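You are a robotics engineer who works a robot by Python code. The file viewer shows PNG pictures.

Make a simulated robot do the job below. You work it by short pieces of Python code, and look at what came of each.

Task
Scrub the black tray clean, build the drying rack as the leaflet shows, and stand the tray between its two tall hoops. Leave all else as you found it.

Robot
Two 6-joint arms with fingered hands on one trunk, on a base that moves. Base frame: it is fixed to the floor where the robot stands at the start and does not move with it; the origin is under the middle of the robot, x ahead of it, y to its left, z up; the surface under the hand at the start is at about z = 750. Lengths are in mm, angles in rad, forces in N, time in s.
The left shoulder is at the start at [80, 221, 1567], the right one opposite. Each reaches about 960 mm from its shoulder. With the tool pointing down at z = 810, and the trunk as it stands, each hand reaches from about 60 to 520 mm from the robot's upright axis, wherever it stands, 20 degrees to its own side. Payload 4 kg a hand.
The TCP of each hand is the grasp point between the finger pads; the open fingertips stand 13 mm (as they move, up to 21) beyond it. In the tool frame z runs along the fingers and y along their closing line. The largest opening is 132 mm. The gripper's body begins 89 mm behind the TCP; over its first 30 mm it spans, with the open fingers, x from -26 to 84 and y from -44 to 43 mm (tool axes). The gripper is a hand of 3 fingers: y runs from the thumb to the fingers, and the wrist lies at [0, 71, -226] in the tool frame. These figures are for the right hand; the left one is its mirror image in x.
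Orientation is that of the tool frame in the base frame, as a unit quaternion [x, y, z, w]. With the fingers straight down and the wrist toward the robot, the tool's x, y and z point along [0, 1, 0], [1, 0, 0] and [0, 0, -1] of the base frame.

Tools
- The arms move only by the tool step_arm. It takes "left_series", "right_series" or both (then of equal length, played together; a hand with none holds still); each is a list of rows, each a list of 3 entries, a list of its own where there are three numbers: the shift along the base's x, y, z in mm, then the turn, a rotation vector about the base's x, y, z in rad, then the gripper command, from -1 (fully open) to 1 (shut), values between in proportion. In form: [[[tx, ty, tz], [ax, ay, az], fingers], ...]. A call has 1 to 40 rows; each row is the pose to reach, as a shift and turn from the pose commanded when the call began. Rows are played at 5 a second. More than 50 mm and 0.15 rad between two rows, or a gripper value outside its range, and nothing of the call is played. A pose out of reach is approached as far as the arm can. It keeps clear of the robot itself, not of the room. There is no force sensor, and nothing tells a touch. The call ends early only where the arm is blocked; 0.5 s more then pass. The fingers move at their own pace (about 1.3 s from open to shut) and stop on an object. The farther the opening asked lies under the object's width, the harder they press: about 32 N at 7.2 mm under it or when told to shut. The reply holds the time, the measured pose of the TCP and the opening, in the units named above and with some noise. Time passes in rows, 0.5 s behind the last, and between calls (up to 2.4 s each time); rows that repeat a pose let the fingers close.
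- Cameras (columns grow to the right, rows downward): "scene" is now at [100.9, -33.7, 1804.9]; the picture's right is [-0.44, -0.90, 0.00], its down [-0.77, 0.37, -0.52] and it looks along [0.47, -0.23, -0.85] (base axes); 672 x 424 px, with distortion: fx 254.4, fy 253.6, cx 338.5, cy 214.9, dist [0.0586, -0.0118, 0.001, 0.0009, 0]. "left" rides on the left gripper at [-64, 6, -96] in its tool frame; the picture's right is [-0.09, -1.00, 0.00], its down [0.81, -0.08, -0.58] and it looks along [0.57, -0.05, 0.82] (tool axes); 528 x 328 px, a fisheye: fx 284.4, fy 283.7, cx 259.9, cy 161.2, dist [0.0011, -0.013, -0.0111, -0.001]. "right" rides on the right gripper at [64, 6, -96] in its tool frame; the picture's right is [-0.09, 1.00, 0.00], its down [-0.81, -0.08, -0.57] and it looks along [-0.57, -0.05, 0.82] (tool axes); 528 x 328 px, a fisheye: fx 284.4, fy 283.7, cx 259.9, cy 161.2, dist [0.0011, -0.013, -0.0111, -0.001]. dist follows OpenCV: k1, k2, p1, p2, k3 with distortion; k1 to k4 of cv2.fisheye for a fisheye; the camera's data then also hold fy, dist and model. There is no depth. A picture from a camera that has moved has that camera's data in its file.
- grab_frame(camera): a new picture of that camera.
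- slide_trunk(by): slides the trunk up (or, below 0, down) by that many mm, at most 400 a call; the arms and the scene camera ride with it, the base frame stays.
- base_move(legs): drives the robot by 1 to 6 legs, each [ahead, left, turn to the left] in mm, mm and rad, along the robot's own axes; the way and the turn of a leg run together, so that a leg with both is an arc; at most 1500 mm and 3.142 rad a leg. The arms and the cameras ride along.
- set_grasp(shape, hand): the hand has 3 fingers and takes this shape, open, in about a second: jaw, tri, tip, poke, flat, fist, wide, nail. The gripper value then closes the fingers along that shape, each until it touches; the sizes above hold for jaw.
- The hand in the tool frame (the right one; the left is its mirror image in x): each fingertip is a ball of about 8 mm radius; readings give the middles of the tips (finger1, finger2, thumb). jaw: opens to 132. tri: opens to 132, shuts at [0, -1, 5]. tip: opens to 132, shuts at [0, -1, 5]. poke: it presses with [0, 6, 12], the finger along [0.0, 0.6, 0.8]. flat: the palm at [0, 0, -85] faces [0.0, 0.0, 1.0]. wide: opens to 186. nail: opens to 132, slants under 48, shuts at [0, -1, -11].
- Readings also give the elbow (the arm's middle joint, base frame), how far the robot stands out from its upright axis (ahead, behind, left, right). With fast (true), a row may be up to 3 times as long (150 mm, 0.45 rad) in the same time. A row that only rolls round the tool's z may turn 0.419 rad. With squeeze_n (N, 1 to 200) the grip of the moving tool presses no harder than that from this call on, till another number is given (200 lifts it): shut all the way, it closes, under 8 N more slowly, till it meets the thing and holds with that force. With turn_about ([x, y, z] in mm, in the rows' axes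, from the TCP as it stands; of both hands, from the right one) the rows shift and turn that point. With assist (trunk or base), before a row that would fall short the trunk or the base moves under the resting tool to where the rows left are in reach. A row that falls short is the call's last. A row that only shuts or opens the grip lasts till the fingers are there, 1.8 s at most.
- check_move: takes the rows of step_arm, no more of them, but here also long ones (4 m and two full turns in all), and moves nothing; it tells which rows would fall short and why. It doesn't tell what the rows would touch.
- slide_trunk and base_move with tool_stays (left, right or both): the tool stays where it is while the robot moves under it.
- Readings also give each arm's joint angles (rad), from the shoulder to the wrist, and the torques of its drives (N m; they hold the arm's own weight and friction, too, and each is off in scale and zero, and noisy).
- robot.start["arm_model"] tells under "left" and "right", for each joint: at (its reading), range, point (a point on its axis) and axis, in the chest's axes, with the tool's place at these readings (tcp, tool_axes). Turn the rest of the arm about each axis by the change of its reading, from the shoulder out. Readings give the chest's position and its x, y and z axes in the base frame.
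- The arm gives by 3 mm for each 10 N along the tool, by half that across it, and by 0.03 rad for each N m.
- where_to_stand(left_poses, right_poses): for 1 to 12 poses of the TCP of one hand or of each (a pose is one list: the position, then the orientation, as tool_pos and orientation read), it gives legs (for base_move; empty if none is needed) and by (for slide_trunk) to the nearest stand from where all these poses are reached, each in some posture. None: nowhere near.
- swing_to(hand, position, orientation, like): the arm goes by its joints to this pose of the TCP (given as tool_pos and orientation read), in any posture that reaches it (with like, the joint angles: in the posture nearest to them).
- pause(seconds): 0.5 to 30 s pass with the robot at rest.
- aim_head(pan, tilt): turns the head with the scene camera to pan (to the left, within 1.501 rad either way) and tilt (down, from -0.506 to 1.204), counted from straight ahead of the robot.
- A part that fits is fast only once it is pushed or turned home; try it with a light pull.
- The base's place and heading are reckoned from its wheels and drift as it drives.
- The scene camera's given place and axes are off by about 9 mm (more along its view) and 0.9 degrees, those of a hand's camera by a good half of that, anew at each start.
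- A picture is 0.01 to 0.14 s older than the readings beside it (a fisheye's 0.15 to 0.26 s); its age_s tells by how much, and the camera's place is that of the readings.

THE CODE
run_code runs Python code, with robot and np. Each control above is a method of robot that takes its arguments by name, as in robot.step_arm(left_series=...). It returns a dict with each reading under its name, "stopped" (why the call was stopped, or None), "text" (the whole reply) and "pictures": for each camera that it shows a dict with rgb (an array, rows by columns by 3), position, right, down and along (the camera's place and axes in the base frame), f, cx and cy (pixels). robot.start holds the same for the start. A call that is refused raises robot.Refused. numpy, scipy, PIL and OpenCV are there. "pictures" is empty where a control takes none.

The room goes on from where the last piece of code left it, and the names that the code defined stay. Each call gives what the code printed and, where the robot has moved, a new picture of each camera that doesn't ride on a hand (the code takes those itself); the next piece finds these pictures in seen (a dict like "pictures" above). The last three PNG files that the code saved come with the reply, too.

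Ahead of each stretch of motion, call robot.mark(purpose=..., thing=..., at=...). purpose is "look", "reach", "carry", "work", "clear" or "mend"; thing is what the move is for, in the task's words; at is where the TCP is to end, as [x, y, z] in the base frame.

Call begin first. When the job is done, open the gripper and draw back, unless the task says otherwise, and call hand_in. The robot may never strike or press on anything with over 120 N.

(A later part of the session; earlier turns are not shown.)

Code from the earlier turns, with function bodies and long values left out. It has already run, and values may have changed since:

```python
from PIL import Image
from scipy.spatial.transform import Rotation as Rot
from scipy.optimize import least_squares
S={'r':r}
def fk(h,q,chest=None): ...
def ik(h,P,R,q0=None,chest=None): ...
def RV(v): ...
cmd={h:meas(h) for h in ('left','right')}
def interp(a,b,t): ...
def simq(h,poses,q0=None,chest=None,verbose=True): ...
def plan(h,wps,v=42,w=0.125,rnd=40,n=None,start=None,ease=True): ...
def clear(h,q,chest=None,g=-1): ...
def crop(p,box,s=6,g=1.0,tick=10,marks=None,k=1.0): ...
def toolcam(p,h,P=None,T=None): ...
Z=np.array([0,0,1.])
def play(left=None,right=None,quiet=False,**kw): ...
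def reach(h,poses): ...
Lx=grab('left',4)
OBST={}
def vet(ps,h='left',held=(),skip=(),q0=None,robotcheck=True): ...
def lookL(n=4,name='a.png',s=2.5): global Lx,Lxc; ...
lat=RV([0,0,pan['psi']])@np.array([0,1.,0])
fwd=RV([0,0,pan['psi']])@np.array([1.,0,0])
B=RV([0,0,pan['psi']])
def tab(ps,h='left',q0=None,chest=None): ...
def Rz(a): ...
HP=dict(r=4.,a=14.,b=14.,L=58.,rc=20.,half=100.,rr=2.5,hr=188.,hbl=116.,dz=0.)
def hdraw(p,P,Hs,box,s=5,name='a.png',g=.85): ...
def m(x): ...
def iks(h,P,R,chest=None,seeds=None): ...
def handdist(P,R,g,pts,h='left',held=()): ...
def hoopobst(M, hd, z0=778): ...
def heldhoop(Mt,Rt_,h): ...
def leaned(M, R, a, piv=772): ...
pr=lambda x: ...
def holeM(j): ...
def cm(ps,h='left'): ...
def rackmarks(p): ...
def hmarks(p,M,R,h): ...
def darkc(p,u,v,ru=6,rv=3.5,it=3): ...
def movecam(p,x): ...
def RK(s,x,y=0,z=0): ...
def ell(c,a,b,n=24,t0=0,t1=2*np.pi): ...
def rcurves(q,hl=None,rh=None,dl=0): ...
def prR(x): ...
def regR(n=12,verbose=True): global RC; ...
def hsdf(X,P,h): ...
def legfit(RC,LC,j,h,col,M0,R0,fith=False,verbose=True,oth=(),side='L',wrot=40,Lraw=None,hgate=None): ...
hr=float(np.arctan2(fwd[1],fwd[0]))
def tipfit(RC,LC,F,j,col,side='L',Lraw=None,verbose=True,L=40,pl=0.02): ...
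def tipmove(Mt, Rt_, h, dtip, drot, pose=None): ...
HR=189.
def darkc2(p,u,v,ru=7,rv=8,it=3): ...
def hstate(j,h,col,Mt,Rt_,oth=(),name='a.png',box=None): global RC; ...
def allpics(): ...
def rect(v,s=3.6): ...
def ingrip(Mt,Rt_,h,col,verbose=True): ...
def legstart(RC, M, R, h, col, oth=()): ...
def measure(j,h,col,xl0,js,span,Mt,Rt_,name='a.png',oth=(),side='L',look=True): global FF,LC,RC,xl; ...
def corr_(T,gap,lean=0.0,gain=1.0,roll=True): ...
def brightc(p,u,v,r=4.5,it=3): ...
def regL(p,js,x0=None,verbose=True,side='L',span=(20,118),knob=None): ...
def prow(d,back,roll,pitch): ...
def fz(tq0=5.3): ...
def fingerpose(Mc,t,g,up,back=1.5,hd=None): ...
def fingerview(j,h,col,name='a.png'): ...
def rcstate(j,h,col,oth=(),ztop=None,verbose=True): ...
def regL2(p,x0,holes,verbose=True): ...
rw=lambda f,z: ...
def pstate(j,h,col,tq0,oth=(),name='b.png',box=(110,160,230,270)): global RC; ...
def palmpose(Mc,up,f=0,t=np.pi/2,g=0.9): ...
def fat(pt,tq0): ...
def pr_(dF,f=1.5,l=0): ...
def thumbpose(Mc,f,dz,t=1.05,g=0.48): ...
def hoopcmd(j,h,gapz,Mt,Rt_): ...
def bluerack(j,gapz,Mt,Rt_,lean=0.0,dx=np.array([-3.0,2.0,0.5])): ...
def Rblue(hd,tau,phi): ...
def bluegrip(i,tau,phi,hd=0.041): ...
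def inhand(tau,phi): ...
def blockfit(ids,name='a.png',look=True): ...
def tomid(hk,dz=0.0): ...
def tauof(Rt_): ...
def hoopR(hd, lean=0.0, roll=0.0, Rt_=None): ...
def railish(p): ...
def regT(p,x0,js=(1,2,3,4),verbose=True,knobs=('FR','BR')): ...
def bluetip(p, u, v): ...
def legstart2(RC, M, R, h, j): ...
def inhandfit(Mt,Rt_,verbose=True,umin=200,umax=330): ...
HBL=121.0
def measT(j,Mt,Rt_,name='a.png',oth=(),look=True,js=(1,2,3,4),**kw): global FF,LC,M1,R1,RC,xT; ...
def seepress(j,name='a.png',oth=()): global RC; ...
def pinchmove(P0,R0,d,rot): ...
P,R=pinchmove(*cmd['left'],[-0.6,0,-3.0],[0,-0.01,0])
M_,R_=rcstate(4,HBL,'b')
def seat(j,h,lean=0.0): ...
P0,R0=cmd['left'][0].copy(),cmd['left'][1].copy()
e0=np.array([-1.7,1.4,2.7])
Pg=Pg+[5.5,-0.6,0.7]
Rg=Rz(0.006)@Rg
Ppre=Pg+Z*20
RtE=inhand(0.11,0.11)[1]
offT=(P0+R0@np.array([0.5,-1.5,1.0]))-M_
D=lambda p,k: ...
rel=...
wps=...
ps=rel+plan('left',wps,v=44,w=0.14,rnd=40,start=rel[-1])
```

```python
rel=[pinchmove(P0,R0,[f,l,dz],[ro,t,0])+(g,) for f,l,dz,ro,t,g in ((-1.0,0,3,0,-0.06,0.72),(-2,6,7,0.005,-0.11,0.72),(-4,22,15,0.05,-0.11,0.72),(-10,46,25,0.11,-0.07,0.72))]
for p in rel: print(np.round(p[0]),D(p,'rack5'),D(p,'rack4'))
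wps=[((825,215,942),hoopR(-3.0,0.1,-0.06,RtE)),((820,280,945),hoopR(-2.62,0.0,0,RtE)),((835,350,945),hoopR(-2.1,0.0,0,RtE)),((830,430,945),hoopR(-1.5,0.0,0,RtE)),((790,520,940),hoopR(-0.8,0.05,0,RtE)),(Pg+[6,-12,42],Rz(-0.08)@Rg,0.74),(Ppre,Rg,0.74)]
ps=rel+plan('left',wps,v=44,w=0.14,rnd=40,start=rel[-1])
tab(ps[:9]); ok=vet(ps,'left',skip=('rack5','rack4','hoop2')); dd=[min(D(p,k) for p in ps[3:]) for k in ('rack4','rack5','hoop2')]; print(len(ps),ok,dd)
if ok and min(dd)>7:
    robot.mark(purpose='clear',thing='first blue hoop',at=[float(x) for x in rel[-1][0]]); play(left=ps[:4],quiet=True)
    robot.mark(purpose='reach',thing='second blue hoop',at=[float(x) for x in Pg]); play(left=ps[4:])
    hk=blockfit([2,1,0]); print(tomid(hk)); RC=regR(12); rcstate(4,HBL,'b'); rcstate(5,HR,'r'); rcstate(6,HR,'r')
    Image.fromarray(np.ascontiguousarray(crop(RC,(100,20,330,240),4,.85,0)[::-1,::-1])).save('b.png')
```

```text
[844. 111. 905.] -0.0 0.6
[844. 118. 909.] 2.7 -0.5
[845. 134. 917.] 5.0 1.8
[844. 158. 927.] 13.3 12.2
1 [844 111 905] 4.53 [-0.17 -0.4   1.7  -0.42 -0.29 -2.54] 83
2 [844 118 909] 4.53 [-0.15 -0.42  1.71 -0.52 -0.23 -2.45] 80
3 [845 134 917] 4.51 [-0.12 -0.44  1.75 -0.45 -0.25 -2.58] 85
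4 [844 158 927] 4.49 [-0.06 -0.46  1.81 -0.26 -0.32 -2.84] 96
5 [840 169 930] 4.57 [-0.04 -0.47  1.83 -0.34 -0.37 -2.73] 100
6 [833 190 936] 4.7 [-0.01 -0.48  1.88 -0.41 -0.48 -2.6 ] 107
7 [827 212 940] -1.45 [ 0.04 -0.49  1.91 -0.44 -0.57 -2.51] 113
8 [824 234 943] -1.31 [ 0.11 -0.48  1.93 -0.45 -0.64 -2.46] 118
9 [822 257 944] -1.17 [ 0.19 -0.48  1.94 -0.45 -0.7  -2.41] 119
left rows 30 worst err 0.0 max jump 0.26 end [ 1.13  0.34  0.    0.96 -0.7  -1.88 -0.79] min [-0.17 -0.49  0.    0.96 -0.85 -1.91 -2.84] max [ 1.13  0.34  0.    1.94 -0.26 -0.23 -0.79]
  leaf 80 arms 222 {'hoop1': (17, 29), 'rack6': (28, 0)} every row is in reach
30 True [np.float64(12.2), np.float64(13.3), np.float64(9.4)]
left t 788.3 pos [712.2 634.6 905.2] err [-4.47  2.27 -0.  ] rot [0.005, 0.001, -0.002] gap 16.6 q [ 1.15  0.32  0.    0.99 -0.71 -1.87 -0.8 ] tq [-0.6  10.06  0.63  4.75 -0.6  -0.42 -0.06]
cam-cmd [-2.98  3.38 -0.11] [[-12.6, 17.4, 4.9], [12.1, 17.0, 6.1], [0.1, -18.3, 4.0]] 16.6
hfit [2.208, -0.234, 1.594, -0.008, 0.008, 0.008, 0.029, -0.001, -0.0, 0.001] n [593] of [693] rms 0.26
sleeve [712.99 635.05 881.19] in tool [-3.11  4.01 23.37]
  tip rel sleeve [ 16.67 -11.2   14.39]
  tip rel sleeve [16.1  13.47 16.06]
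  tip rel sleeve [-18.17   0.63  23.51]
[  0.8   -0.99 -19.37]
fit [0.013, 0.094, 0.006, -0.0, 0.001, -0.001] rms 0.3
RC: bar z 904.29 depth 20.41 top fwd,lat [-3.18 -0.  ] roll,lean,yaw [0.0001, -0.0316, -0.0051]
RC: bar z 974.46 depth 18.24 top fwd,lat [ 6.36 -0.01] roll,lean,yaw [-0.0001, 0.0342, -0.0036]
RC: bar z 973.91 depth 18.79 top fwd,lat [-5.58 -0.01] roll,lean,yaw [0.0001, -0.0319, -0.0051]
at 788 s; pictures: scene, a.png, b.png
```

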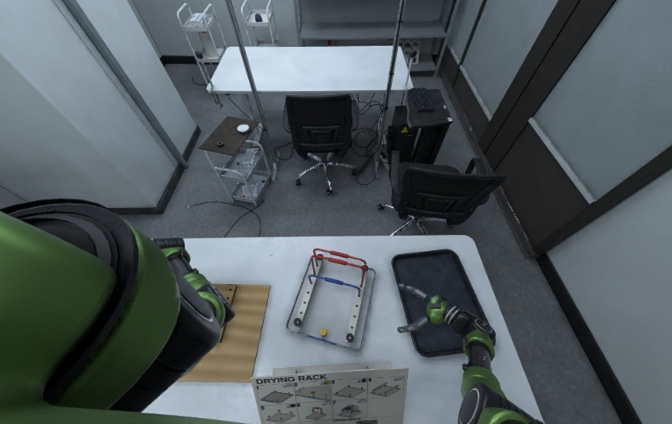

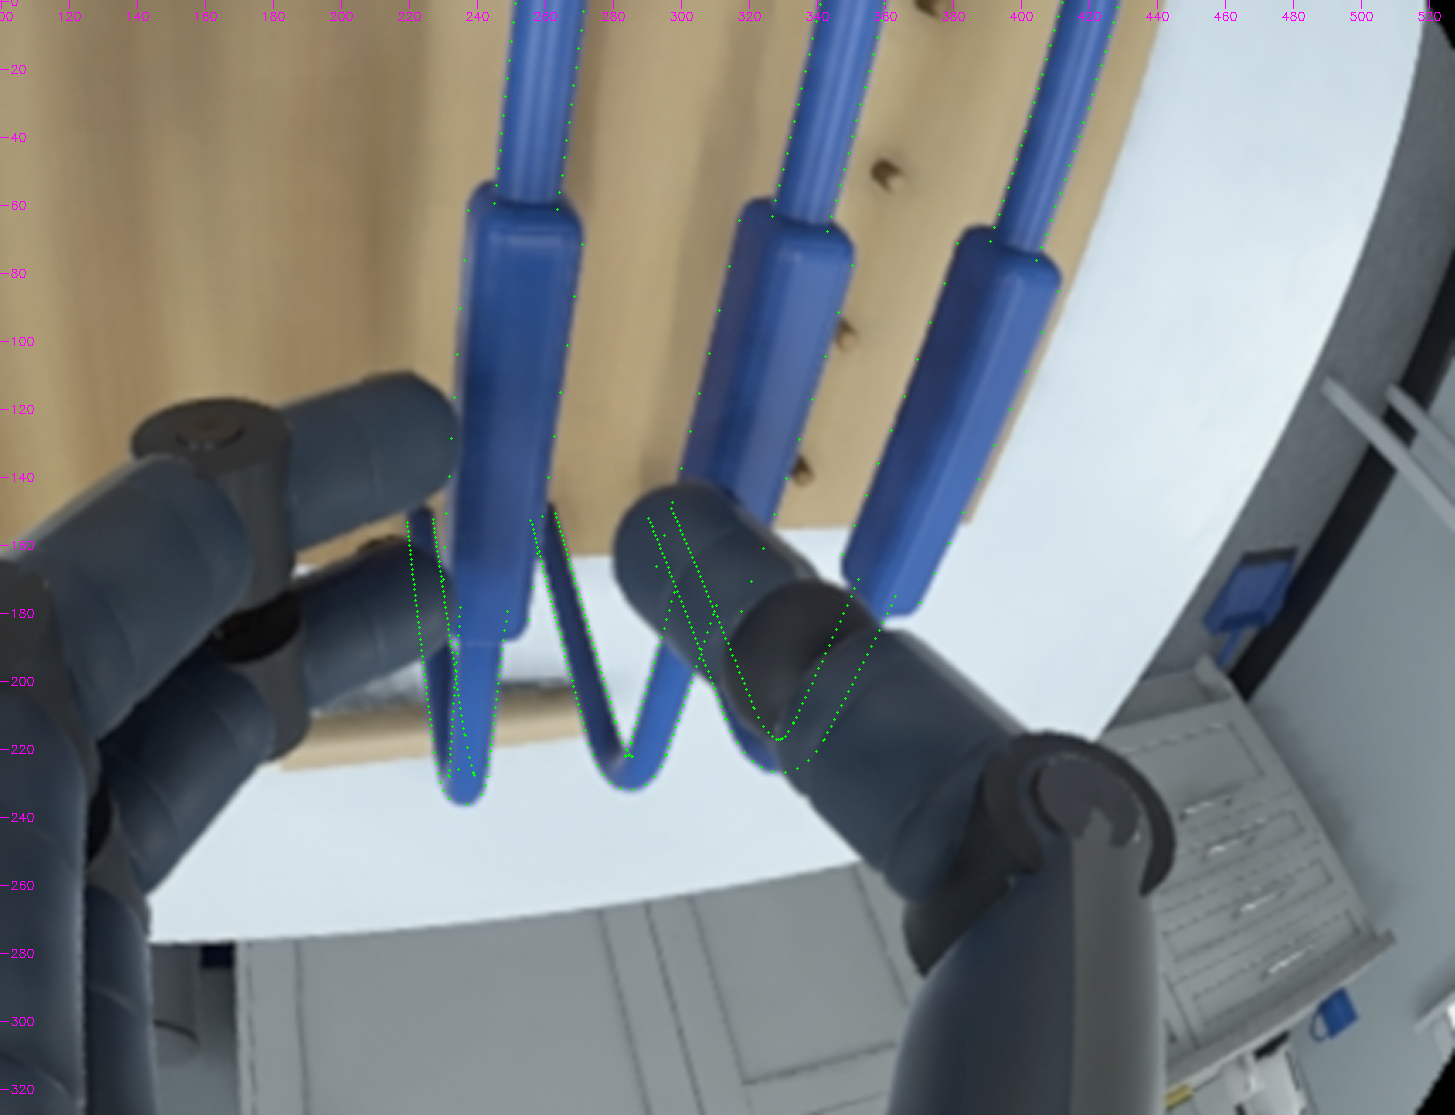

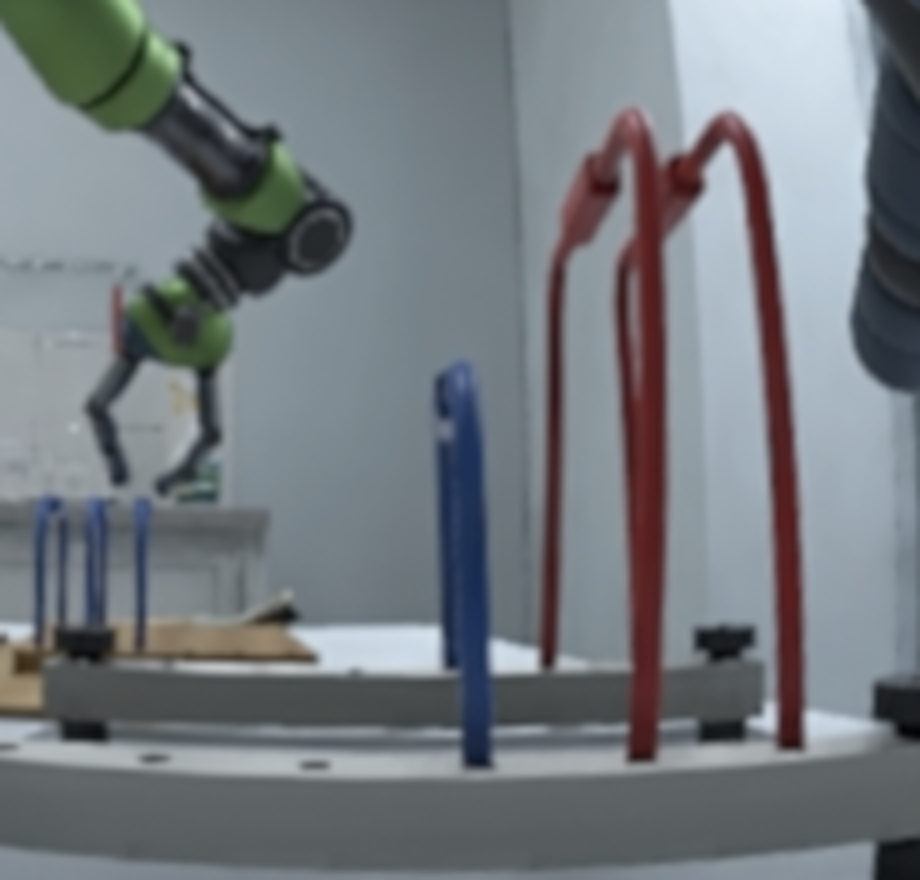

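```python
OBST['rack4']=seat(4,HBL,-0.032); OBST['rack6']=seat(6,HR,-0.032)
d=tomid(hk,-0.3); P=cmd['left'][0]+d+np.array([0.6,0,0]); R=cmd['left'][1]
robot.mark(purpose='reach',thing='second blue hoop',at=[float(x) for x in P])
play(left=plan('left',[(P,R)],v=9)+[(P,R,1.0)],squeeze_n=9)
hk=blockfit([2,1,0]); print(tomid(hk),tauof(hk[3]))
```

```text
left t 790.5 pos [715.6 634.5 885.5] err [-2.47  3.17 -0.04] rot [0.006, -0.002, -0.002] gap 9.1 q [ 1.14  0.35  0.    0.88 -0.69 -1.82 -0.74] tq [ 0.19 10.45  0.61  4.62 -0.74 -0.45 -0.07]
cam-cmd [-1.41  3.58  0.03] [[-12.2, 13.2, 6.7], [12.1, 12.7, 5.5], [-0.6, -13.4, 3.6]] 9.1
hfit [2.873, 0.599, 1.969, -0.007, 0.008, 0.007, 0.059, 0.013, -0.0, 0.0] n [627] of [711] rms 0.3
sleeve [715.13 635.95 881.55] in tool [ 0.69 -0.65  4.32]
  tip rel sleeve [ 13.21 -12.29  -6.17]
  tip rel sleeve [12.95 11.72 -2.23]
  tip rel sleeve [-12.42  -1.59   2.79]
[-0.36  0.93  0.7 ] (0.177, -0.112)
at 791 s; pictures: scene, a.png
```

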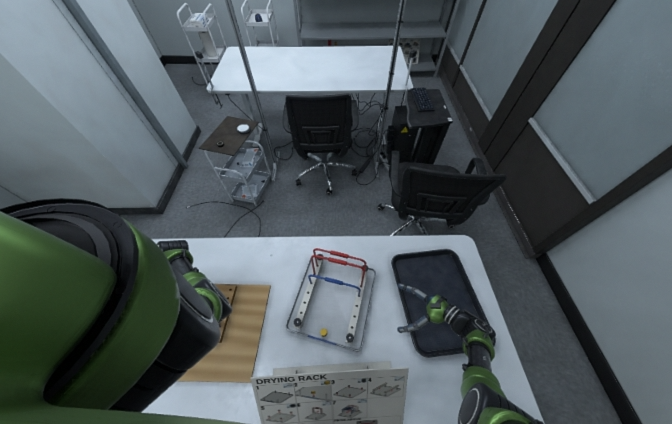

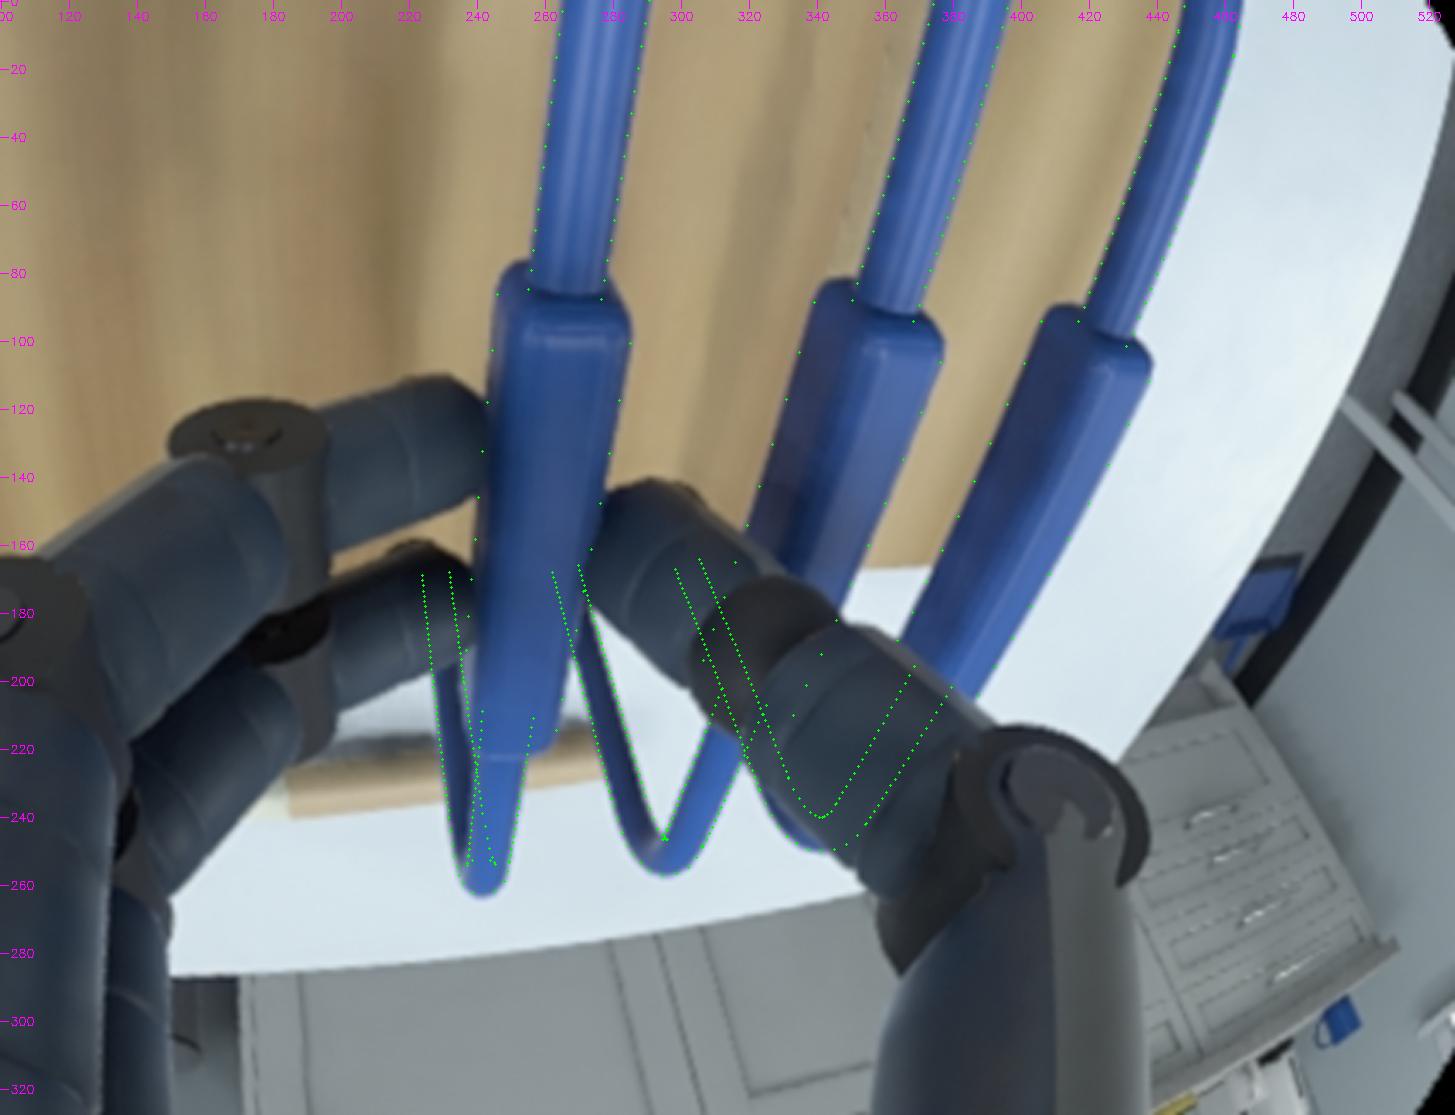

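```python
Mt,Rt_=hk[2],hk[3]; OBST.pop('hoop2')
def liftrows(dtau,dzs=(4,11,20,30),fr=(0.4,0.8,1,1),dx=(0,0,0,0)):
    P0,R0=cmd['left']; c=P0+R0@np.array([0,0,4.0]); out=[]
    for dz,f,x in zip(dzs,fr,dx):
        Q=RV(Rz(0.047)@np.array([0,-dtau*f,0])); out.append((c+Z*dz+np.array([x,0,0])+Q@(P0-c),Q@R0,1.0))
    return out
rows=liftrows(0.075,dx=(0,0,0,1)); print(tauof(rows[-1][1].T@cmd['left'][1]@Rt_))
robot.mark(purpose='carry',thing='second blue hoop',at=[float(x) for x in bluerack(3,-19,Mt,Rt_)[0]])
Rt_=rows[-1][1].T@cmd['left'][1]@Rt_
play(left=rows); lookL(8,None); M1,R1=inhandfit(Mt,Rt_,umax=288); print(M1,tauof(R1))
c=toolcam(Lx,'left',np.zeros(3),np.eye(3)); hdraw(c,HP,[(M1,R1,HBL,'b')],(100,0,528,328),3,'a.png')
```

```text
(0.101, -0.11)
left t 791.9 pos [715.9 633.9 914.7] err [-2.88  2.58 -0.88] rot [0.007, -0.004, -0.0] gap 9.7 q [ 1.16  0.27  0.    1.12 -0.67 -1.88 -0.84] tq [-0.21  9.92  0.55  5.06 -0.72 -0.38 -0.07]
cam-cmd [-2.15  2.31 -0.63] [[-12.2, 13.2, 6.7], [12.1, 12.7, 5.5], [-0.6, -13.4, 3.6]] 9.7
hfit [-0.108, 0.331, -0.302, 0.001, 0.028, 0.001, 0.089] n [203] of [243] rms 0.34
[ 0.58 -0.32  4.02] (0.073, -0.109)
at 792 s; pictures: scene, a.png
```

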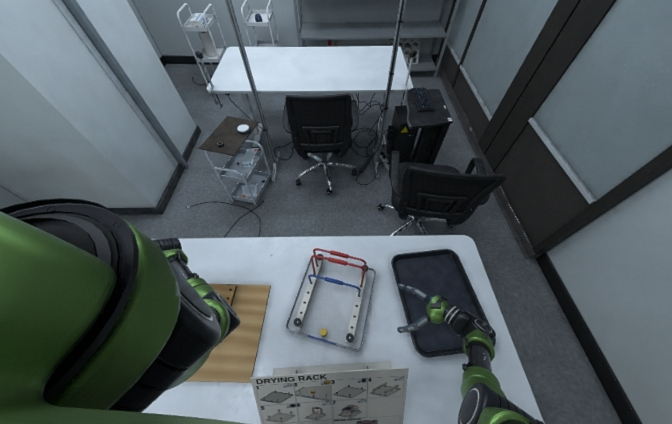

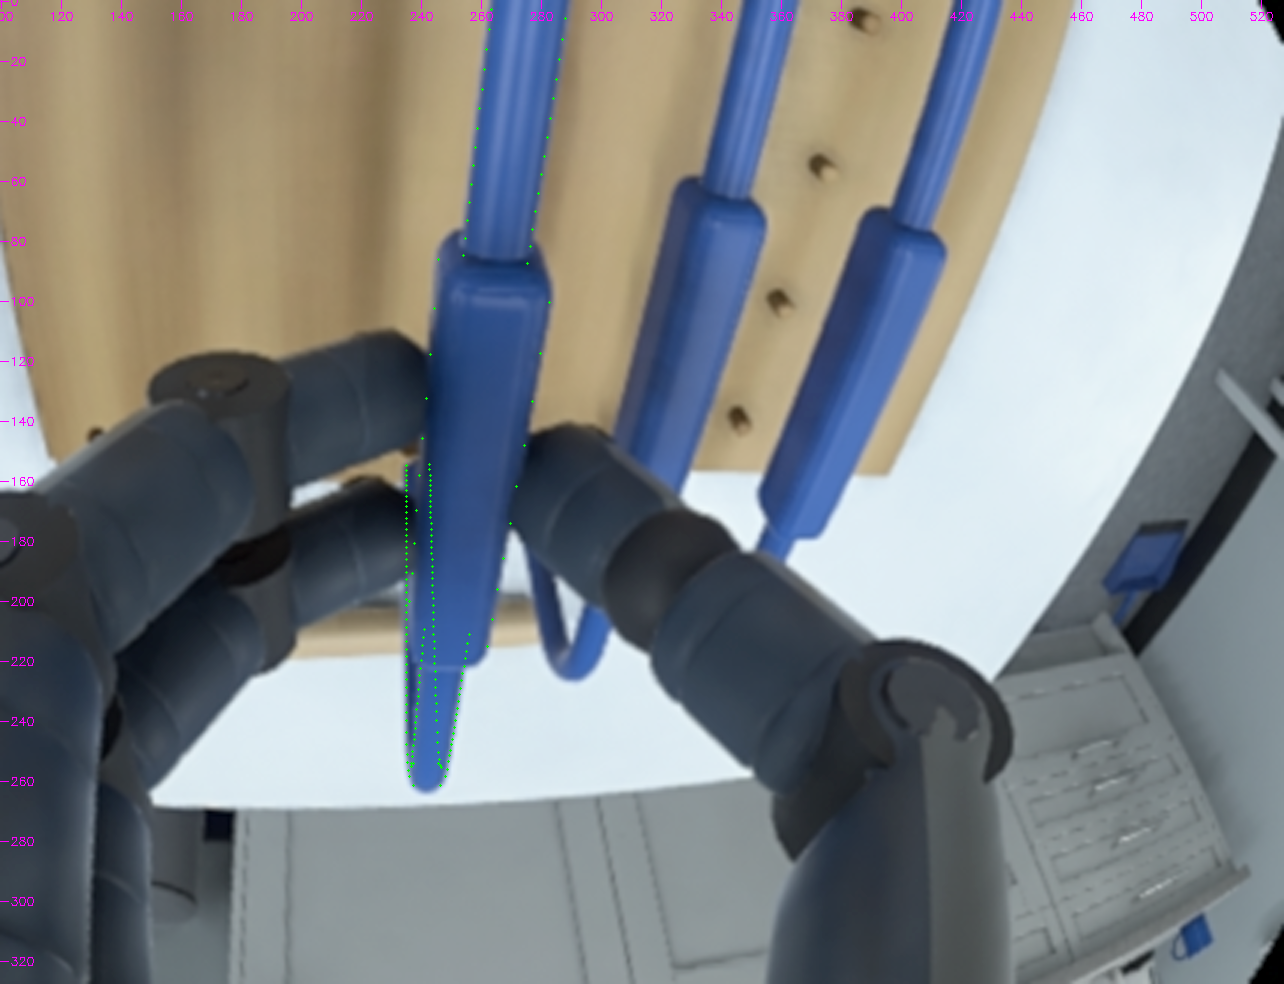

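```python
Mt,Rt_=M1.copy(),R1.copy(); held=heldhoop(Mt,Rt_,HBL)
def bluerack2(j,gapz,Mt,Rt_,lean=-0.01,ang=(0.004,-0.014,0.012),dx=(-3.0,2.3,0.3)):
    Rw=Rz(hr)@RV([0,lean,0]); Mw=holeM(j)+Z*gapz+Rw[:,2]*HBL; T=RV(B@np.array(ang))@Rw@Rz(np.pi)@Rt_.T; return Mw-T@Mt+np.array(dx),T
Pe,Te=bluerack2(3,9,Mt,Rt_); R0=cmd['left'][1]; P0=cmd['left'][0]; print(Pe,iks('left',Pe,Te))
wps=[(P0+[30,-42,12],Rz(-0.1)@R0),((795,505,942),hoopR(-0.8,0.05,0,Rt_)),((830,425,947),hoopR(-1.5,0.0,0,Rt_)),((830,345,947),hoopR(-2.1,0.0,0,Rt_)),((805,265,947),hoopR(-2.75,0.0,0,Rt_)),(Pe-fwd*6+Z*13+lat*25,Te),(Pe,Te)]
ps=plan('left',wps,v=42,w=0.135,rnd=40)
tab(ps[12:],q0=simq('left',ps[:12])[-1]); ok=vet(ps,'left',held); print(ok)
```

```text
[806.68 119.17 937.89] [array([-0.19, -0.42,  0.  ,  1.9 , -0.19, -0.7 , -2.73])]
left rows 12 worst err 0.0 max jump 0.1 end [ 0.56 -0.19  0.    1.76 -0.77 -1.4  -1.58] min [ 0.56 -0.19  0.    1.18 -0.81 -1.93 -1.58] max [ 1.1   0.24  0.    1.76 -0.67 -1.4  -0.85]
1 [827 418 947] 0.04 [ 0.53 -0.23  1.79 -0.75 -1.33 -1.66] 102
2 [829 402 947] -0.09 [ 0.49 -0.26  1.82 -0.73 -1.26 -1.73] 101
3 [830 385 947] -0.22 [ 0.46 -0.29  1.84 -0.71 -1.19 -1.8 ] 101
4 [830 367 947] -0.35 [ 0.42 -0.32  1.87 -0.68 -1.13 -1.87] 102
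5 [828 350 947] -0.48 [ 0.39 -0.36  1.89 -0.65 -1.06 -1.96] 104
6 [825 334 947] -0.61 [ 0.36 -0.39  1.91 -0.6  -0.99 -2.05] 107
7 [821 317 947] -0.74 [ 0.34 -0.42  1.93 -0.55 -0.93 -2.15] 111
8 [816 301 947] -0.87 [ 0.32 -0.44  1.95 -0.49 -0.86 -2.26] 116
9 [812 284 947] -1.0 [ 0.29 -0.47  1.97 -0.41 -0.81 -2.38] 120
10 [808 265 947] -1.13 [ 0.25 -0.49  1.98 -0.34 -0.77 -2.49] 124
11 [806 243 948] -1.26 [ 0.2  -0.5   1.98 -0.27 -0.74 -2.6 ] 126
12 [805 217 949] -1.39 [ 0.12 -0.5   1.98 -0.22 -0.72 -2.68] 125
13 [805 190 949] -1.52 [ 0.04 -0.49  1.98 -0.17 -0.71 -2.75] 123
14 [806 161 950] 4.63 [-0.04 -0.47  1.97 -0.12 -0.71 -2.83] 119
15 [806 132 944] 4.55 [-0.13 -0.44  1.93 -0.13 -0.7  -2.81] 113
16 [807 119 938] 4.55 [-0.19 -0.42  1.9  -0.19 -0.7  -2.73] 108
left rows 28 worst err 0.0 max jump 0.12 end [-0.19 -0.42  0.    1.9  -0.19 -0.7  -2.73] min [-0.19 -0.5   0.    1.18 -0.81 -1.93 -2.83] max [ 1.1   0.24  0.    1.98 -0.12 -0.7  -0.85]
  leaf 101 arms 250 {'railL': (7, 27), 'railR': (6, 27), 'rack5': (30, 19), 'rack4': (-5, 20)} every row is in reach
False
at 792 s; pictures: scene
```

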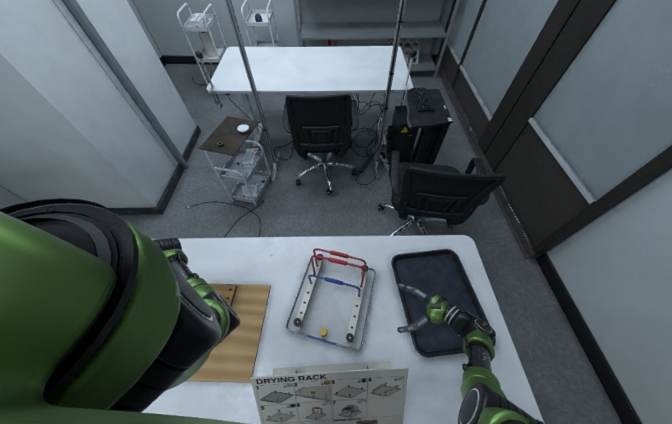

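```python
def carrypath(Pe,Te,Rt_,xs=(0,0),ln=(-0.1,-0.15)):
    P0,R0=cmd['left']
    wps=[(P0+[30,-42,12],Rz(-0.1)@R0),((790,505,942),hoopR(-0.8,0.05,0,Rt_)),((812+xs[0]*.5,435,947),hoopR(-1.5,0.0,0,Rt_)),((803+xs[0],365,949),hoopR(-2.15,ln[0],0,Rt_)),((785+xs[1],285,950),hoopR(-2.8,ln[1],0,Rt_)),(Pe-fwd*6+Z*13+lat*25,Te),(Pe,Te)]
    return plan('left',wps,v=42,w=0.135,rnd=40)
ps=carrypath(Pe,Te,Rt_)
tab(ps[12:],q0=simq('left',ps[:12])[-1]); ok=vet(ps,'left',held); d4=min(handdist(*p,OBST['rack4'],'left',held)-4 for p in ps); print(ok,d4)
if ok and d4>15:
    robot.mark(purpose='carry',thing='second blue hoop',at=[float(x) for x in Pe]); play(left=ps)
    lookL(8,'c.png',2.4); RC=regR(12); o4=leaned(holeM(4)+Z*(HBL-20),Rz(hr),-0.032,795)+(HBL,)
    Image.fromarray(np.ascontiguousarray(crop(RC,(130,20,330,220),5,.85,0)[::-1,::-1])).save('b.png')
    T_=measT(3,Mt,Rt_,look=False,oth=[o4],umax=290)
```

```text
left rows 12 worst err 0.0 max jump 0.1 end [ 0.61 -0.23  0.    1.79 -0.76 -1.35 -1.63] min [ 0.61 -0.23  0.    1.18 -0.81 -1.93 -1.63] max [ 1.1   0.24  0.    1.79 -0.67 -1.35 -0.85]
1 [809 428 947] 0.03 [ 0.59 -0.26  1.83 -0.72 -1.28 -1.72] 101
2 [809 414 948] -0.1 [ 0.58 -0.3   1.86 -0.68 -1.21 -1.83] 102
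3 [808 400 948] -0.23 [ 0.57 -0.32  1.89 -0.62 -1.14 -1.94] 103
4 [806 386 948] -0.36 [ 0.57 -0.35  1.91 -0.55 -1.08 -2.06] 106
5 [803 372 949] -0.5 [ 0.56 -0.38  1.93 -0.47 -1.03 -2.19] 108
6 [801 356 949] -0.63 [ 0.55 -0.4   1.95 -0.39 -0.99 -2.32] 111
7 [797 341 949] -0.76 [ 0.53 -0.42  1.97 -0.31 -0.95 -2.45] 114
8 [794 325 950] -0.89 [ 0.51 -0.43  1.98 -0.23 -0.93 -2.59] 117
9 [791 308 950] -1.02 [ 0.48 -0.45  1.99 -0.15 -0.91 -2.71] 120
10 [789 288 950] -1.15 [ 0.43 -0.46  2.   -0.09 -0.9  -2.82] 122
11 [789 263 950] -1.28 [ 0.35 -0.48  2.01 -0.05 -0.87 -2.88] 124
12 [793 232 950] -1.41 [ 0.23 -0.48  2.   -0.04 -0.83 -2.89] 125
13 [798 198 951] -1.54 [ 0.11 -0.48  1.99 -0.06 -0.78 -2.88] 124
14 [803 164 950] 4.62 [-0.02 -0.47  1.98 -0.07 -0.73 -2.88] 120
15 [806 132 944] 4.55 [-0.13 -0.44  1.93 -0.13 -0.7  -2.81] 113
16 [807 119 938] 4.55 [-0.19 -0.42  1.9  -0.19 -0.7  -2.73] 108
left rows 28 worst err 0.0 max jump 0.13 end [-0.19 -0.42  0.    1.9  -0.19 -0.7  -2.73] min [-0.19 -0.48  0.    1.18 -0.81 -1.93 -2.89] max [ 1.1   0.24  0.    2.01 -0.04 -0.7  -0.85]
  leaf 101 arms 250 {'railL': (7, 27), 'railR': (6, 27), 'rack5': (32, 27), 'rack4': (25, 20)} left hand would fall short: row 21, 22, 23, 24, 25, 26, 27, 28 (row 21: the arm would meet the robot's body; short by 12.0 mm and 0.087 rad; another posture of the arm reaches the last pose; with assist the robot looks for a place
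False 25.432878417595198
at 792 s; pictures: scene
```

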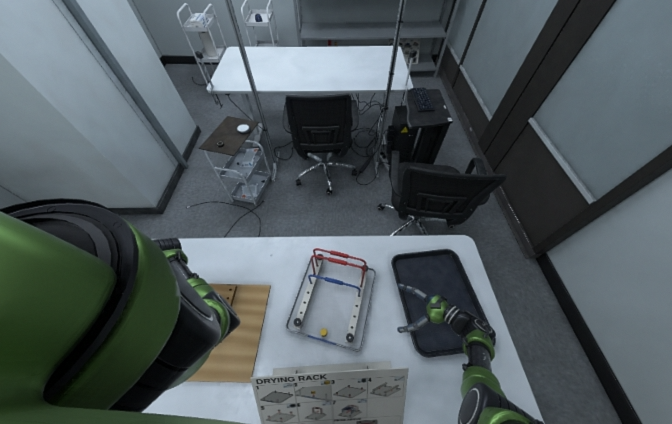

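```python
import time
def q2lim(q1): return np.interp(q1,[-0.3,0.05,0.22,0.33,0.48,1.4],[-0.8,-0.6,-0.5,-0.435,-0.40,-0.39])
def optpath(start,first,last,mids,Rt_,held=(),g=1.0,keys=None,dmin=20,zmin=None,nit=8,q0=None):
    # mids: rows of (x,y,z,hd,lean,roll); first,last: fixed waypoints
    sc=np.array([30,30,30,.15,.15,.15]); m0=np.array(mids,float); keys=keys or list(OBST); pts=np.vstack([OBST[k] for k in keys if not k.startswith('rail')]); q0=np.array(S['r']['left_joint angles'] if q0 is None else q0)
    W=lambda x:list(first)+[(m[:3],hoopR(m[3],m[4],m[5],Rt_),g) for m in m0+x.reshape(m0.shape)*sc]+list(last)
    def f(x):
        w=[start[:2]]+[a[:2] for a in W(x)]; out=[]; q=q0; i0=max(len(first)-1,0)
        for k,(a,b) in enumerate(zip(w[:-1],w[1:])):
            a=(np.array(a[0],float),a[1],g); b=(np.array(b[0],float),b[1],g); out+=[np.linalg.norm(b[0]-a[0])/100,Rot.from_matrix(b[1]@a[1].T).magnitude()*3]
            for t in (1/3,2/3,1):
                p=interp(a,b,t); q,e=ik('left',p[0],p[1],q)
                if k<len(first) or k>len(first)+len(m0): continue
                out+=[e*.5,60*max(0,q2lim(q[0])-q[1]),30*max(0,-2.9-q[6]),30*max(0,-1.97-q[5]),10*max(0,q[5]+0.3),.4*max(0,dmin-(handdist(*p,pts,'left',held)-4))*(k<len(first)+len(m0) or t<.5),.2*max(0,30-clear('left',q,None,g)['leaf'])]
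                if zmin and held: out+=[.4*max(0,zmin-min((p[0]+p[1]@h[1])[2] for h in held[1:3]))*(p[0][1]<420)]
        return np.r_[out,x*.15]
    t=time.time(); s=least_squares(f,np.zeros(m0.size),diff_step=None,max_nfev=nit,jac=lambda x:(lambda f0:np.array([(f(x+np.eye(len(x))[i]*.02)-f0)/.02 for i in range(len(x))]).T)(f(x)))
    mm=m0+s.x.reshape(m0.shape)*sc; print('opt',round(s.cost,1),round(time.time()-t),'s'); print(np.round(mm,2)); return W(s.x),mm
P0,R0=cmd['left']
wps,mm=optpath((P0,R0),[(P0+[30,-42,12],Rz(-0.1)@R0),((790,505,942),hoopR(-0.8,0.05,0,Rt_))],[(Pe-fwd*6+Z*13+lat*25,Te),(Pe,Te)],[(815,430,947,-1.5,0,0),(805,360,949,-2.15,-.2,0),(785,280,950,-2.8,-.25,0)],Rt_,held,zmin=826)
ps=plan('left',wps,v=42,w=0.135,rnd=40)
tab(ps[12:],q0=simq('left',ps[:12])[-1]); ok=vet(ps,'left',held); d4=min(handdist(*p,OBST['rack4'],'left',held)-4 for p in ps); print(ok,d4)
```

```text
opt 12.6 61 s
[[809.06 430.43 952.86  -1.48  -0.05  -0.01]
 [803.25 358.37 954.03  -2.14  -0.18  -0.03]
 [790.67 275.9  955.48  -2.77  -0.22   0.02]]
left rows 12 worst err 0.0 max jump 0.1 end [ 0.62 -0.23  0.    1.82 -0.71 -1.38 -1.68] min [ 0.62 -0.23  0.    1.18 -0.81 -1.93 -1.68] max [ 1.1   0.24  0.    1.82 -0.67 -1.38 -0.85]
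1 [807 422 952] 0.02 [ 0.61 -0.26  1.85 -0.66 -1.32 -1.78] 104
2 [807 407 953] -0.11 [ 0.6  -0.28  1.88 -0.61 -1.26 -1.89] 105
3 [806 393 953] -0.24 [ 0.59 -0.31  1.9  -0.55 -1.21 -2.01] 106
4 [805 379 954] -0.37 [ 0.58 -0.32  1.92 -0.48 -1.16 -2.13] 107
5 [803 363 954] -0.5 [ 0.56 -0.34  1.94 -0.41 -1.13 -2.25] 109
6 [801 347 954] -0.63 [ 0.54 -0.36  1.95 -0.34 -1.09 -2.37] 110
7 [799 331 955] -0.76 [ 0.52 -0.38  1.97 -0.26 -1.07 -2.49] 112
8 [796 313 955] -0.9 [ 0.49 -0.39  1.98 -0.19 -1.04 -2.6 ] 114
9 [794 295 955] -1.03 [ 0.45 -0.41  1.99 -0.13 -1.02 -2.71] 116
10 [793 274 955] -1.16 [ 0.39 -0.42  2.   -0.07 -1.   -2.79] 118
11 [794 249 954] -1.29 [ 0.31 -0.44  2.   -0.04 -0.95 -2.85] 120
12 [797 221 954] -1.42 [ 0.21 -0.46  2.   -0.04 -0.88 -2.86] 121
13 [800 192 953] -1.54 [ 0.09 -0.46  1.99 -0.05 -0.81 -2.87] 121
14 [804 162 951] 4.63 [-0.02 -0.46  1.97 -0.07 -0.75 -2.88] 119
15 [806 132 944] 4.55 [-0.13 -0.44  1.93 -0.13 -0.7  -2.81] 113
16 [807 119 938] 4.55 [-0.19 -0.42  1.9  -0.19 -0.7  -2.73] 108
left rows 28 worst err 0.0 max jump 0.12 end [-0.19 -0.42  0.    1.9  -0.19 -0.7  -2.73] min [-0.19 -0.46  0.    1.18 -0.81 -1.93 -2.88] max [ 1.1   0.24  0.    2.   -0.04 -0.7  -0.85]
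  leaf 104 arms 250 {'railL': (7, 27), 'railR': (6, 27), 'rack5': (32, 27), 'rack4': (20, 19)} left hand would fall short: row 23, 24, 25 (row 23: the arm would meet the robot's body; short by 21.0 mm and 0.105 rad; another posture of the arm reaches the last pose; with assist the robot looks for a place from which the rows
False 20.044495247513222
at 792 s; pictures: scene
```

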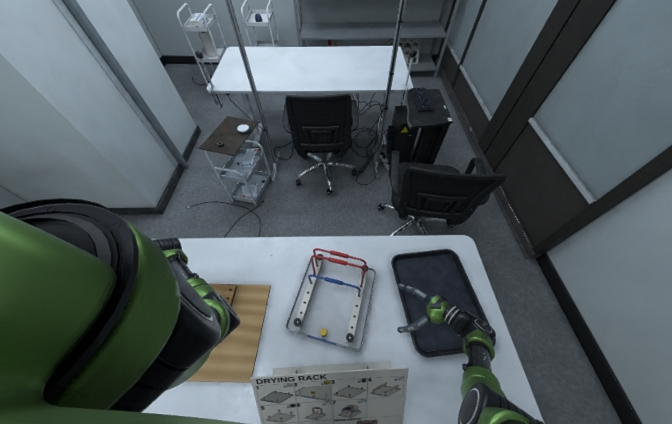

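```python
print(reach('left',ps)[:700])
pre=ps[:18]
def okq(q,pre=pre):
    P,R,_=fk('left',np.array(q,float)); t=reach('left',pre+[(P,R,1.0)]).split('\n')[0]; return 'ok' if t.startswith('every') else t[t.find('(row'):][:75]
for q in ([0.31,-0.44,0,2.0,-0.04,-0.95,-2.85],[0.31,-0.44,0,2.0,-0.04,-0.95,-2.6],[0.31,-0.44,0,1.95,-0.04,-0.95,-2.85],[0.31,-0.40,0,2.0,-0.04,-0.95,-2.85],[0.31,-0.44,0,2.0,-0.4,-0.95,-2.85],[0.31,-0.44,0,2.0,-0.04,-0.75,-2.85],[0.31,-0.48,0,2.0,-0.4,-0.8,-2.4],[0.2,-0.52,0,2.0,-0.4,-0.8,-2.4],[0.45,-0.44,0,2.0,-0.4,-0.8,-2.4],[0.45,-0.44,0,1.9,-0.4,-0.8,-2.4]): print(q,okq(q))
```

```text
left hand would fall short: row 23, 24, 25 (row 23: the arm would meet the robot's body; short by 21.0 mm and 0.105 rad; another posture of the arm reaches the last pose; with assist the robot looks for a place from which the rows are in reach)
left fingertips at the last pose, as now bent (base frame): [[793.0, 134.0, 929.0], [789.0, 111.0, 933.0], [816.0, 118.0, 935.0]]
[0.31, -0.44, 0, 2.0, -0.04, -0.95, -2.85] (row 19: the arm would meet the robot's body; short by 31.0 mm and 0.209 ra
[0.31, -0.44, 0, 2.0, -0.04, -0.95, -2.6] (row 19: the arm would meet the robot's body; short by 40.0 mm and 0.157 ra
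[0.31, -0.44, 0, 1.95, -0.04, -0.95, -2.85] (row 19: the arm would meet the robot's body; short by 31.0 mm and 0.209 ra
[0.31, -0.4, 0, 2.0, -0.04, -0.95, -2.85] ok
[0.31, -0.44, 0, 2.0, -0.4, -0.95, -2.85] ok
[0.31, -0.44, 0, 2.0, -0.04, -0.75, -2.85] (row 19: the arm would meet the robot's body; short by 45.0 mm and 0.297 ra
[0.31, -0.48, 0, 2.0, -0.4, -0.8, -2.4] (row 19: the arm would meet the robot's body; short by 29.0 mm and 0.227 ra
[0.2, -0.52, 0, 2.0, -0.4, -0.8, -2.4] (row 19: the arm would meet the robot's body; short by 58.0 mm and 0.332 ra
[0.45, -0.44, 0, 2.0, -0.4, -0.8, -2.4] ok
[0.45, -0.44, 0, 1.9, -0.4, -0.8, -2.4] ok
at 792 s; pictures: scene
```

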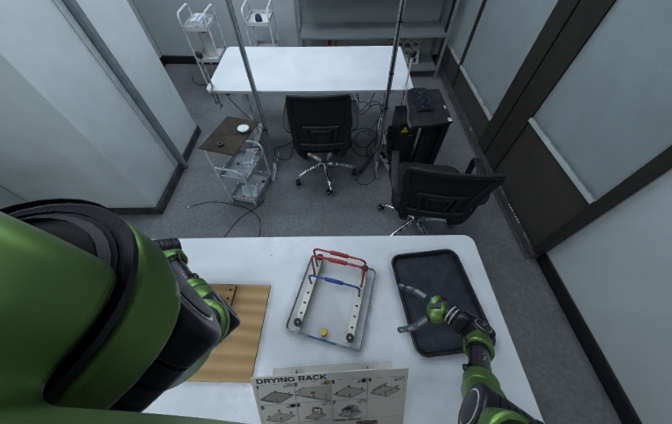

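```python
def okq2(q1,q2,rest=(2.0,-0.2,-0.8,-2.6)):
    qs=[[q1*.5+.25,-0.33,0,1.95,-.3,-.9,-2.4],[q1,-0.35,0,*rest]]+[[q1,a,0,*rest] for a in np.linspace(-0.38,q2,6)]
    rows=pre[:15]+[fk('left',np.array(q,float))[:2]+(1.0,) for q in qs]; return reach('left',rows).split('\n')[0]
for rest in ((2.0,-0.2,-0.8,-2.6),(1.9,-0.5,-0.8,-2.3)):
  out=[]
  for q1 in (0.5,0.4,0.3,0.2,0.1,0,-0.1,-0.2,-0.3):
    lo,hi=-0.85,-0.38
    for _ in range(6):
        m=(lo+hi)/2
        if okq2(q1,m,rest).startswith('every'): hi=m
        else: lo=m
    out.append((q1,round(hi,3)))
  print(out)
for j in (2,1):
    P_,T2=bluerack2(j,-20,Mt,Rt_); q,e=ik('left',P_,T2,[-0.19,-0.42,0,1.9,-0.19,-0.7,-2.73]); print(j,P_,q,e,clear('left',q,None,.75)['leaf'])
    P_,T2=bluerack2(j,15,Mt,Rt_); q,e=ik('left',P_,T2,[-0.19,-0.42,0,1.9,-0.19,-0.7,-2.73]); print(j,P_,q,e,clear('left',q,None,.75)['leaf'])
```

```text
[(0.5, -0.439), (0.4, -0.431), (0.3, -0.483), (0.2, -0.644), (0.1, -0.835), (0, -0.843), (-0.1, -0.843), (-0.2, -0.843), (-0.3, -0.843)]
[(0.5, -0.439), (0.4, -0.431), (0.3, -0.483), (0.2, -0.637), (0.1, -0.813), (0, -0.843), (-0.1, -0.843), (-0.2, -0.843), (-0.3, -0.843)]
2 [767.43 126.85 908.89] [-0.24 -0.5   0.    1.86 -0.3  -0.6  -2.59] 4.384209380598728e-13 100.19876473942176
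2 [767.43 126.85 943.89] [-0.24 -0.52  0.    1.98 -0.26 -0.69 -2.63] 4.1841848190244803e-13 123.76340817610435
1 [728.17 134.53 908.89] [-0.33 -0.59  0.    1.91 -0.42 -0.58 -2.42] 3.0029644368137234e-13 82.27646272641189
1 [728.17 134.53 943.89] [-0.33 -0.62  0.    2.03 -0.37 -0.67 -2.48] 2.659051543147673e-13 99.0462667864953
at 792 s; pictures: scene
```

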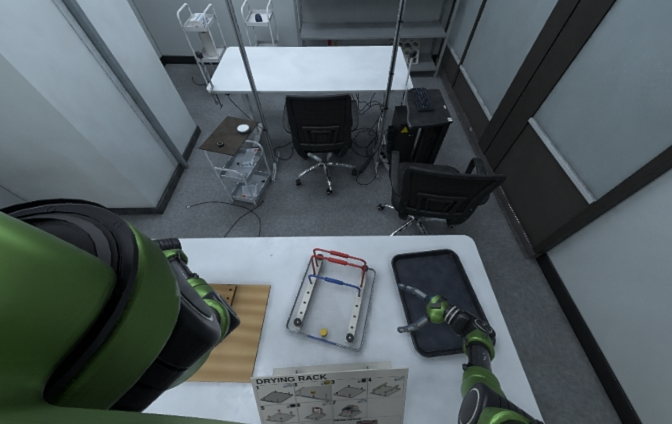

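```python
def q2lim(q1): return np.interp(q1,[0.05,0.18,0.26,0.32,0.45,1.4],[-0.8,-0.58,-0.46,-0.41,-0.40,-0.39])
mm2=mm.copy(); mm2[1,4]-=0.02; mm2[2,4]-=0.04; mm2[2,5]-=0.05
wps=wps[:2]+[(m[:3],hoopR(m[3],m[4],m[5],Rt_),1.0) for m in mm2]+wps[-2:]
ps=plan('left',wps,v=42,w=0.135,rnd=40)
tab(ps[16:],q0=simq('left',ps[:16])[-1]); ok=vet(ps,'left',held); d4=min(handdist(*p,OBST['rack4'],'left',held)-4 for p in ps); print(ok,d4,min(min((p[0]+p[1]@h[1])[2] for h in held[1:3]) for p in ps[12:-3]))
if ok and d4>15:
    robot.mark(purpose='carry',thing='second blue hoop',at=[float(x) for x in Pe]); play(left=ps)
    lookL(8,'c.png',2.4); RC=regR(12); o4=leaned(holeM(4)+Z*(HBL-20),Rz(hr),-0.032,795)+(HBL,)
    Image.fromarray(np.ascontiguousarray(crop(RC,(130,20,330,220),5,.85,0)[::-1,::-1])).save('b.png')
    T_=measT(3,Mt,Rt_,look=False,oth=[o4],umax=290)
```

```text
left rows 16 worst err 0.0 max jump 0.12 end [ 0.59 -0.32  0.    1.92 -0.46 -1.17 -2.15] min [ 0.59 -0.32  0.    1.18 -0.81 -1.93 -2.15] max [ 1.1   0.24  0.    1.92 -0.46 -1.17 -0.85]
1 [803 362 954] -0.51 [ 0.57 -0.33  1.93 -0.39 -1.14 -2.27] 109
2 [801 346 954] -0.64 [ 0.55 -0.35  1.95 -0.32 -1.12 -2.39] 110
3 [799 330 955] -0.77 [ 0.51 -0.36  1.96 -0.26 -1.1  -2.5 ] 111
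4 [796 312 955] -0.9 [ 0.47 -0.37  1.97 -0.21 -1.09 -2.61] 112
5 [794 294 955] -1.04 [ 0.42 -0.38  1.98 -0.15 -1.08 -2.7 ] 114
6 [793 272 955] -1.17 [ 0.36 -0.4   1.99 -0.11 -1.06 -2.78] 115
7 [794 247 954] -1.3 [ 0.28 -0.42  1.99 -0.08 -1.   -2.82] 117
8 [797 219 953] -1.42 [ 0.18 -0.44  2.   -0.07 -0.92 -2.84] 119
9 [800 191 953] -1.54 [ 0.08 -0.45  1.99 -0.07 -0.84 -2.86] 120
10 [804 162 951] 4.62 [-0.02 -0.46  1.97 -0.08 -0.76 -2.87] 118
11 [806 132 944] 4.55 [-0.13 -0.44  1.93 -0.13 -0.7  -2.81] 113
12 [807 119 938] 4.55 [-0.19 -0.42  1.9  -0.19 -0.7  -2.73] 108
left rows 28 worst err 0.0 max jump 0.12 end [-0.19 -0.42  0.    1.9  -0.19 -0.7  -2.73] min [-0.19 -0.46  0.    1.18 -0.81 -1.93 -2.87] max [ 1.1   0.24  0.    2.   -0.07 -0.7  -0.85]
  leaf 104 arms 250 {'railL': (7, 27), 'railR': (6, 27), 'rack5': (32, 27), 'rack4': (21, 19)} every row is in reach
True 21.87488365669761 825.5006994072553
left t 798.6 pos [802.5 119.6 939.2] err [-4.18  0.43  1.31] rot [-0.006, 0.004, -0.001] gap 9.3 q [-0.18 -0.44  0.    1.92 -0.17 -0.69 -2.74] tq [ 0.19  0.77  0.52  5.86 -0.05  0.52 -0.06]
cam-cmd [-1.59  0.48  0.82] [[-12.4, 12.3, 4.9], [12.6, 12.1, 4.4], [-0.1, -13.9, 3.8]] 9.3
fit [0.001, -0.03, -0.017, -0.0, -0.0, 0.001] rms 0.31
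hfit [0.007, -0.851, 0.006, -0.006, -0.046, 0.004, 0.135] n [212] of [239] rms 0.35
fit [-1.184, -2.277, -1.145, -0.001, -0.006, -0.016] rms 0.77
points ['FR', 'BR'] res [-0.02, -0.23, 0.04, -0.93] edges [12, 8]
left cam: tips {'L': array([-9.31, -0.39,  9.47]), 'R': array([-8.9 , -0.63,  8.87])} in hand [ 0.58 -1.17  4.03] (0.12, -0.115) ang [0.003, 0.019, 0.0021]
hfit [-0.273, 1.501, 0.404, -0.006, -0.003, -0.003, -0.295] n [380] of [393] rms 0.38
TIPS {'L': array([-8.29,  0.37,  9.24]), 'R': array([-8.05,  0.13,  9.88])} roll,lean,yaw [-0.0032, 0.036, -0.0004]
at 799 s; pictures: scene, c.png, b.png, a.png
```

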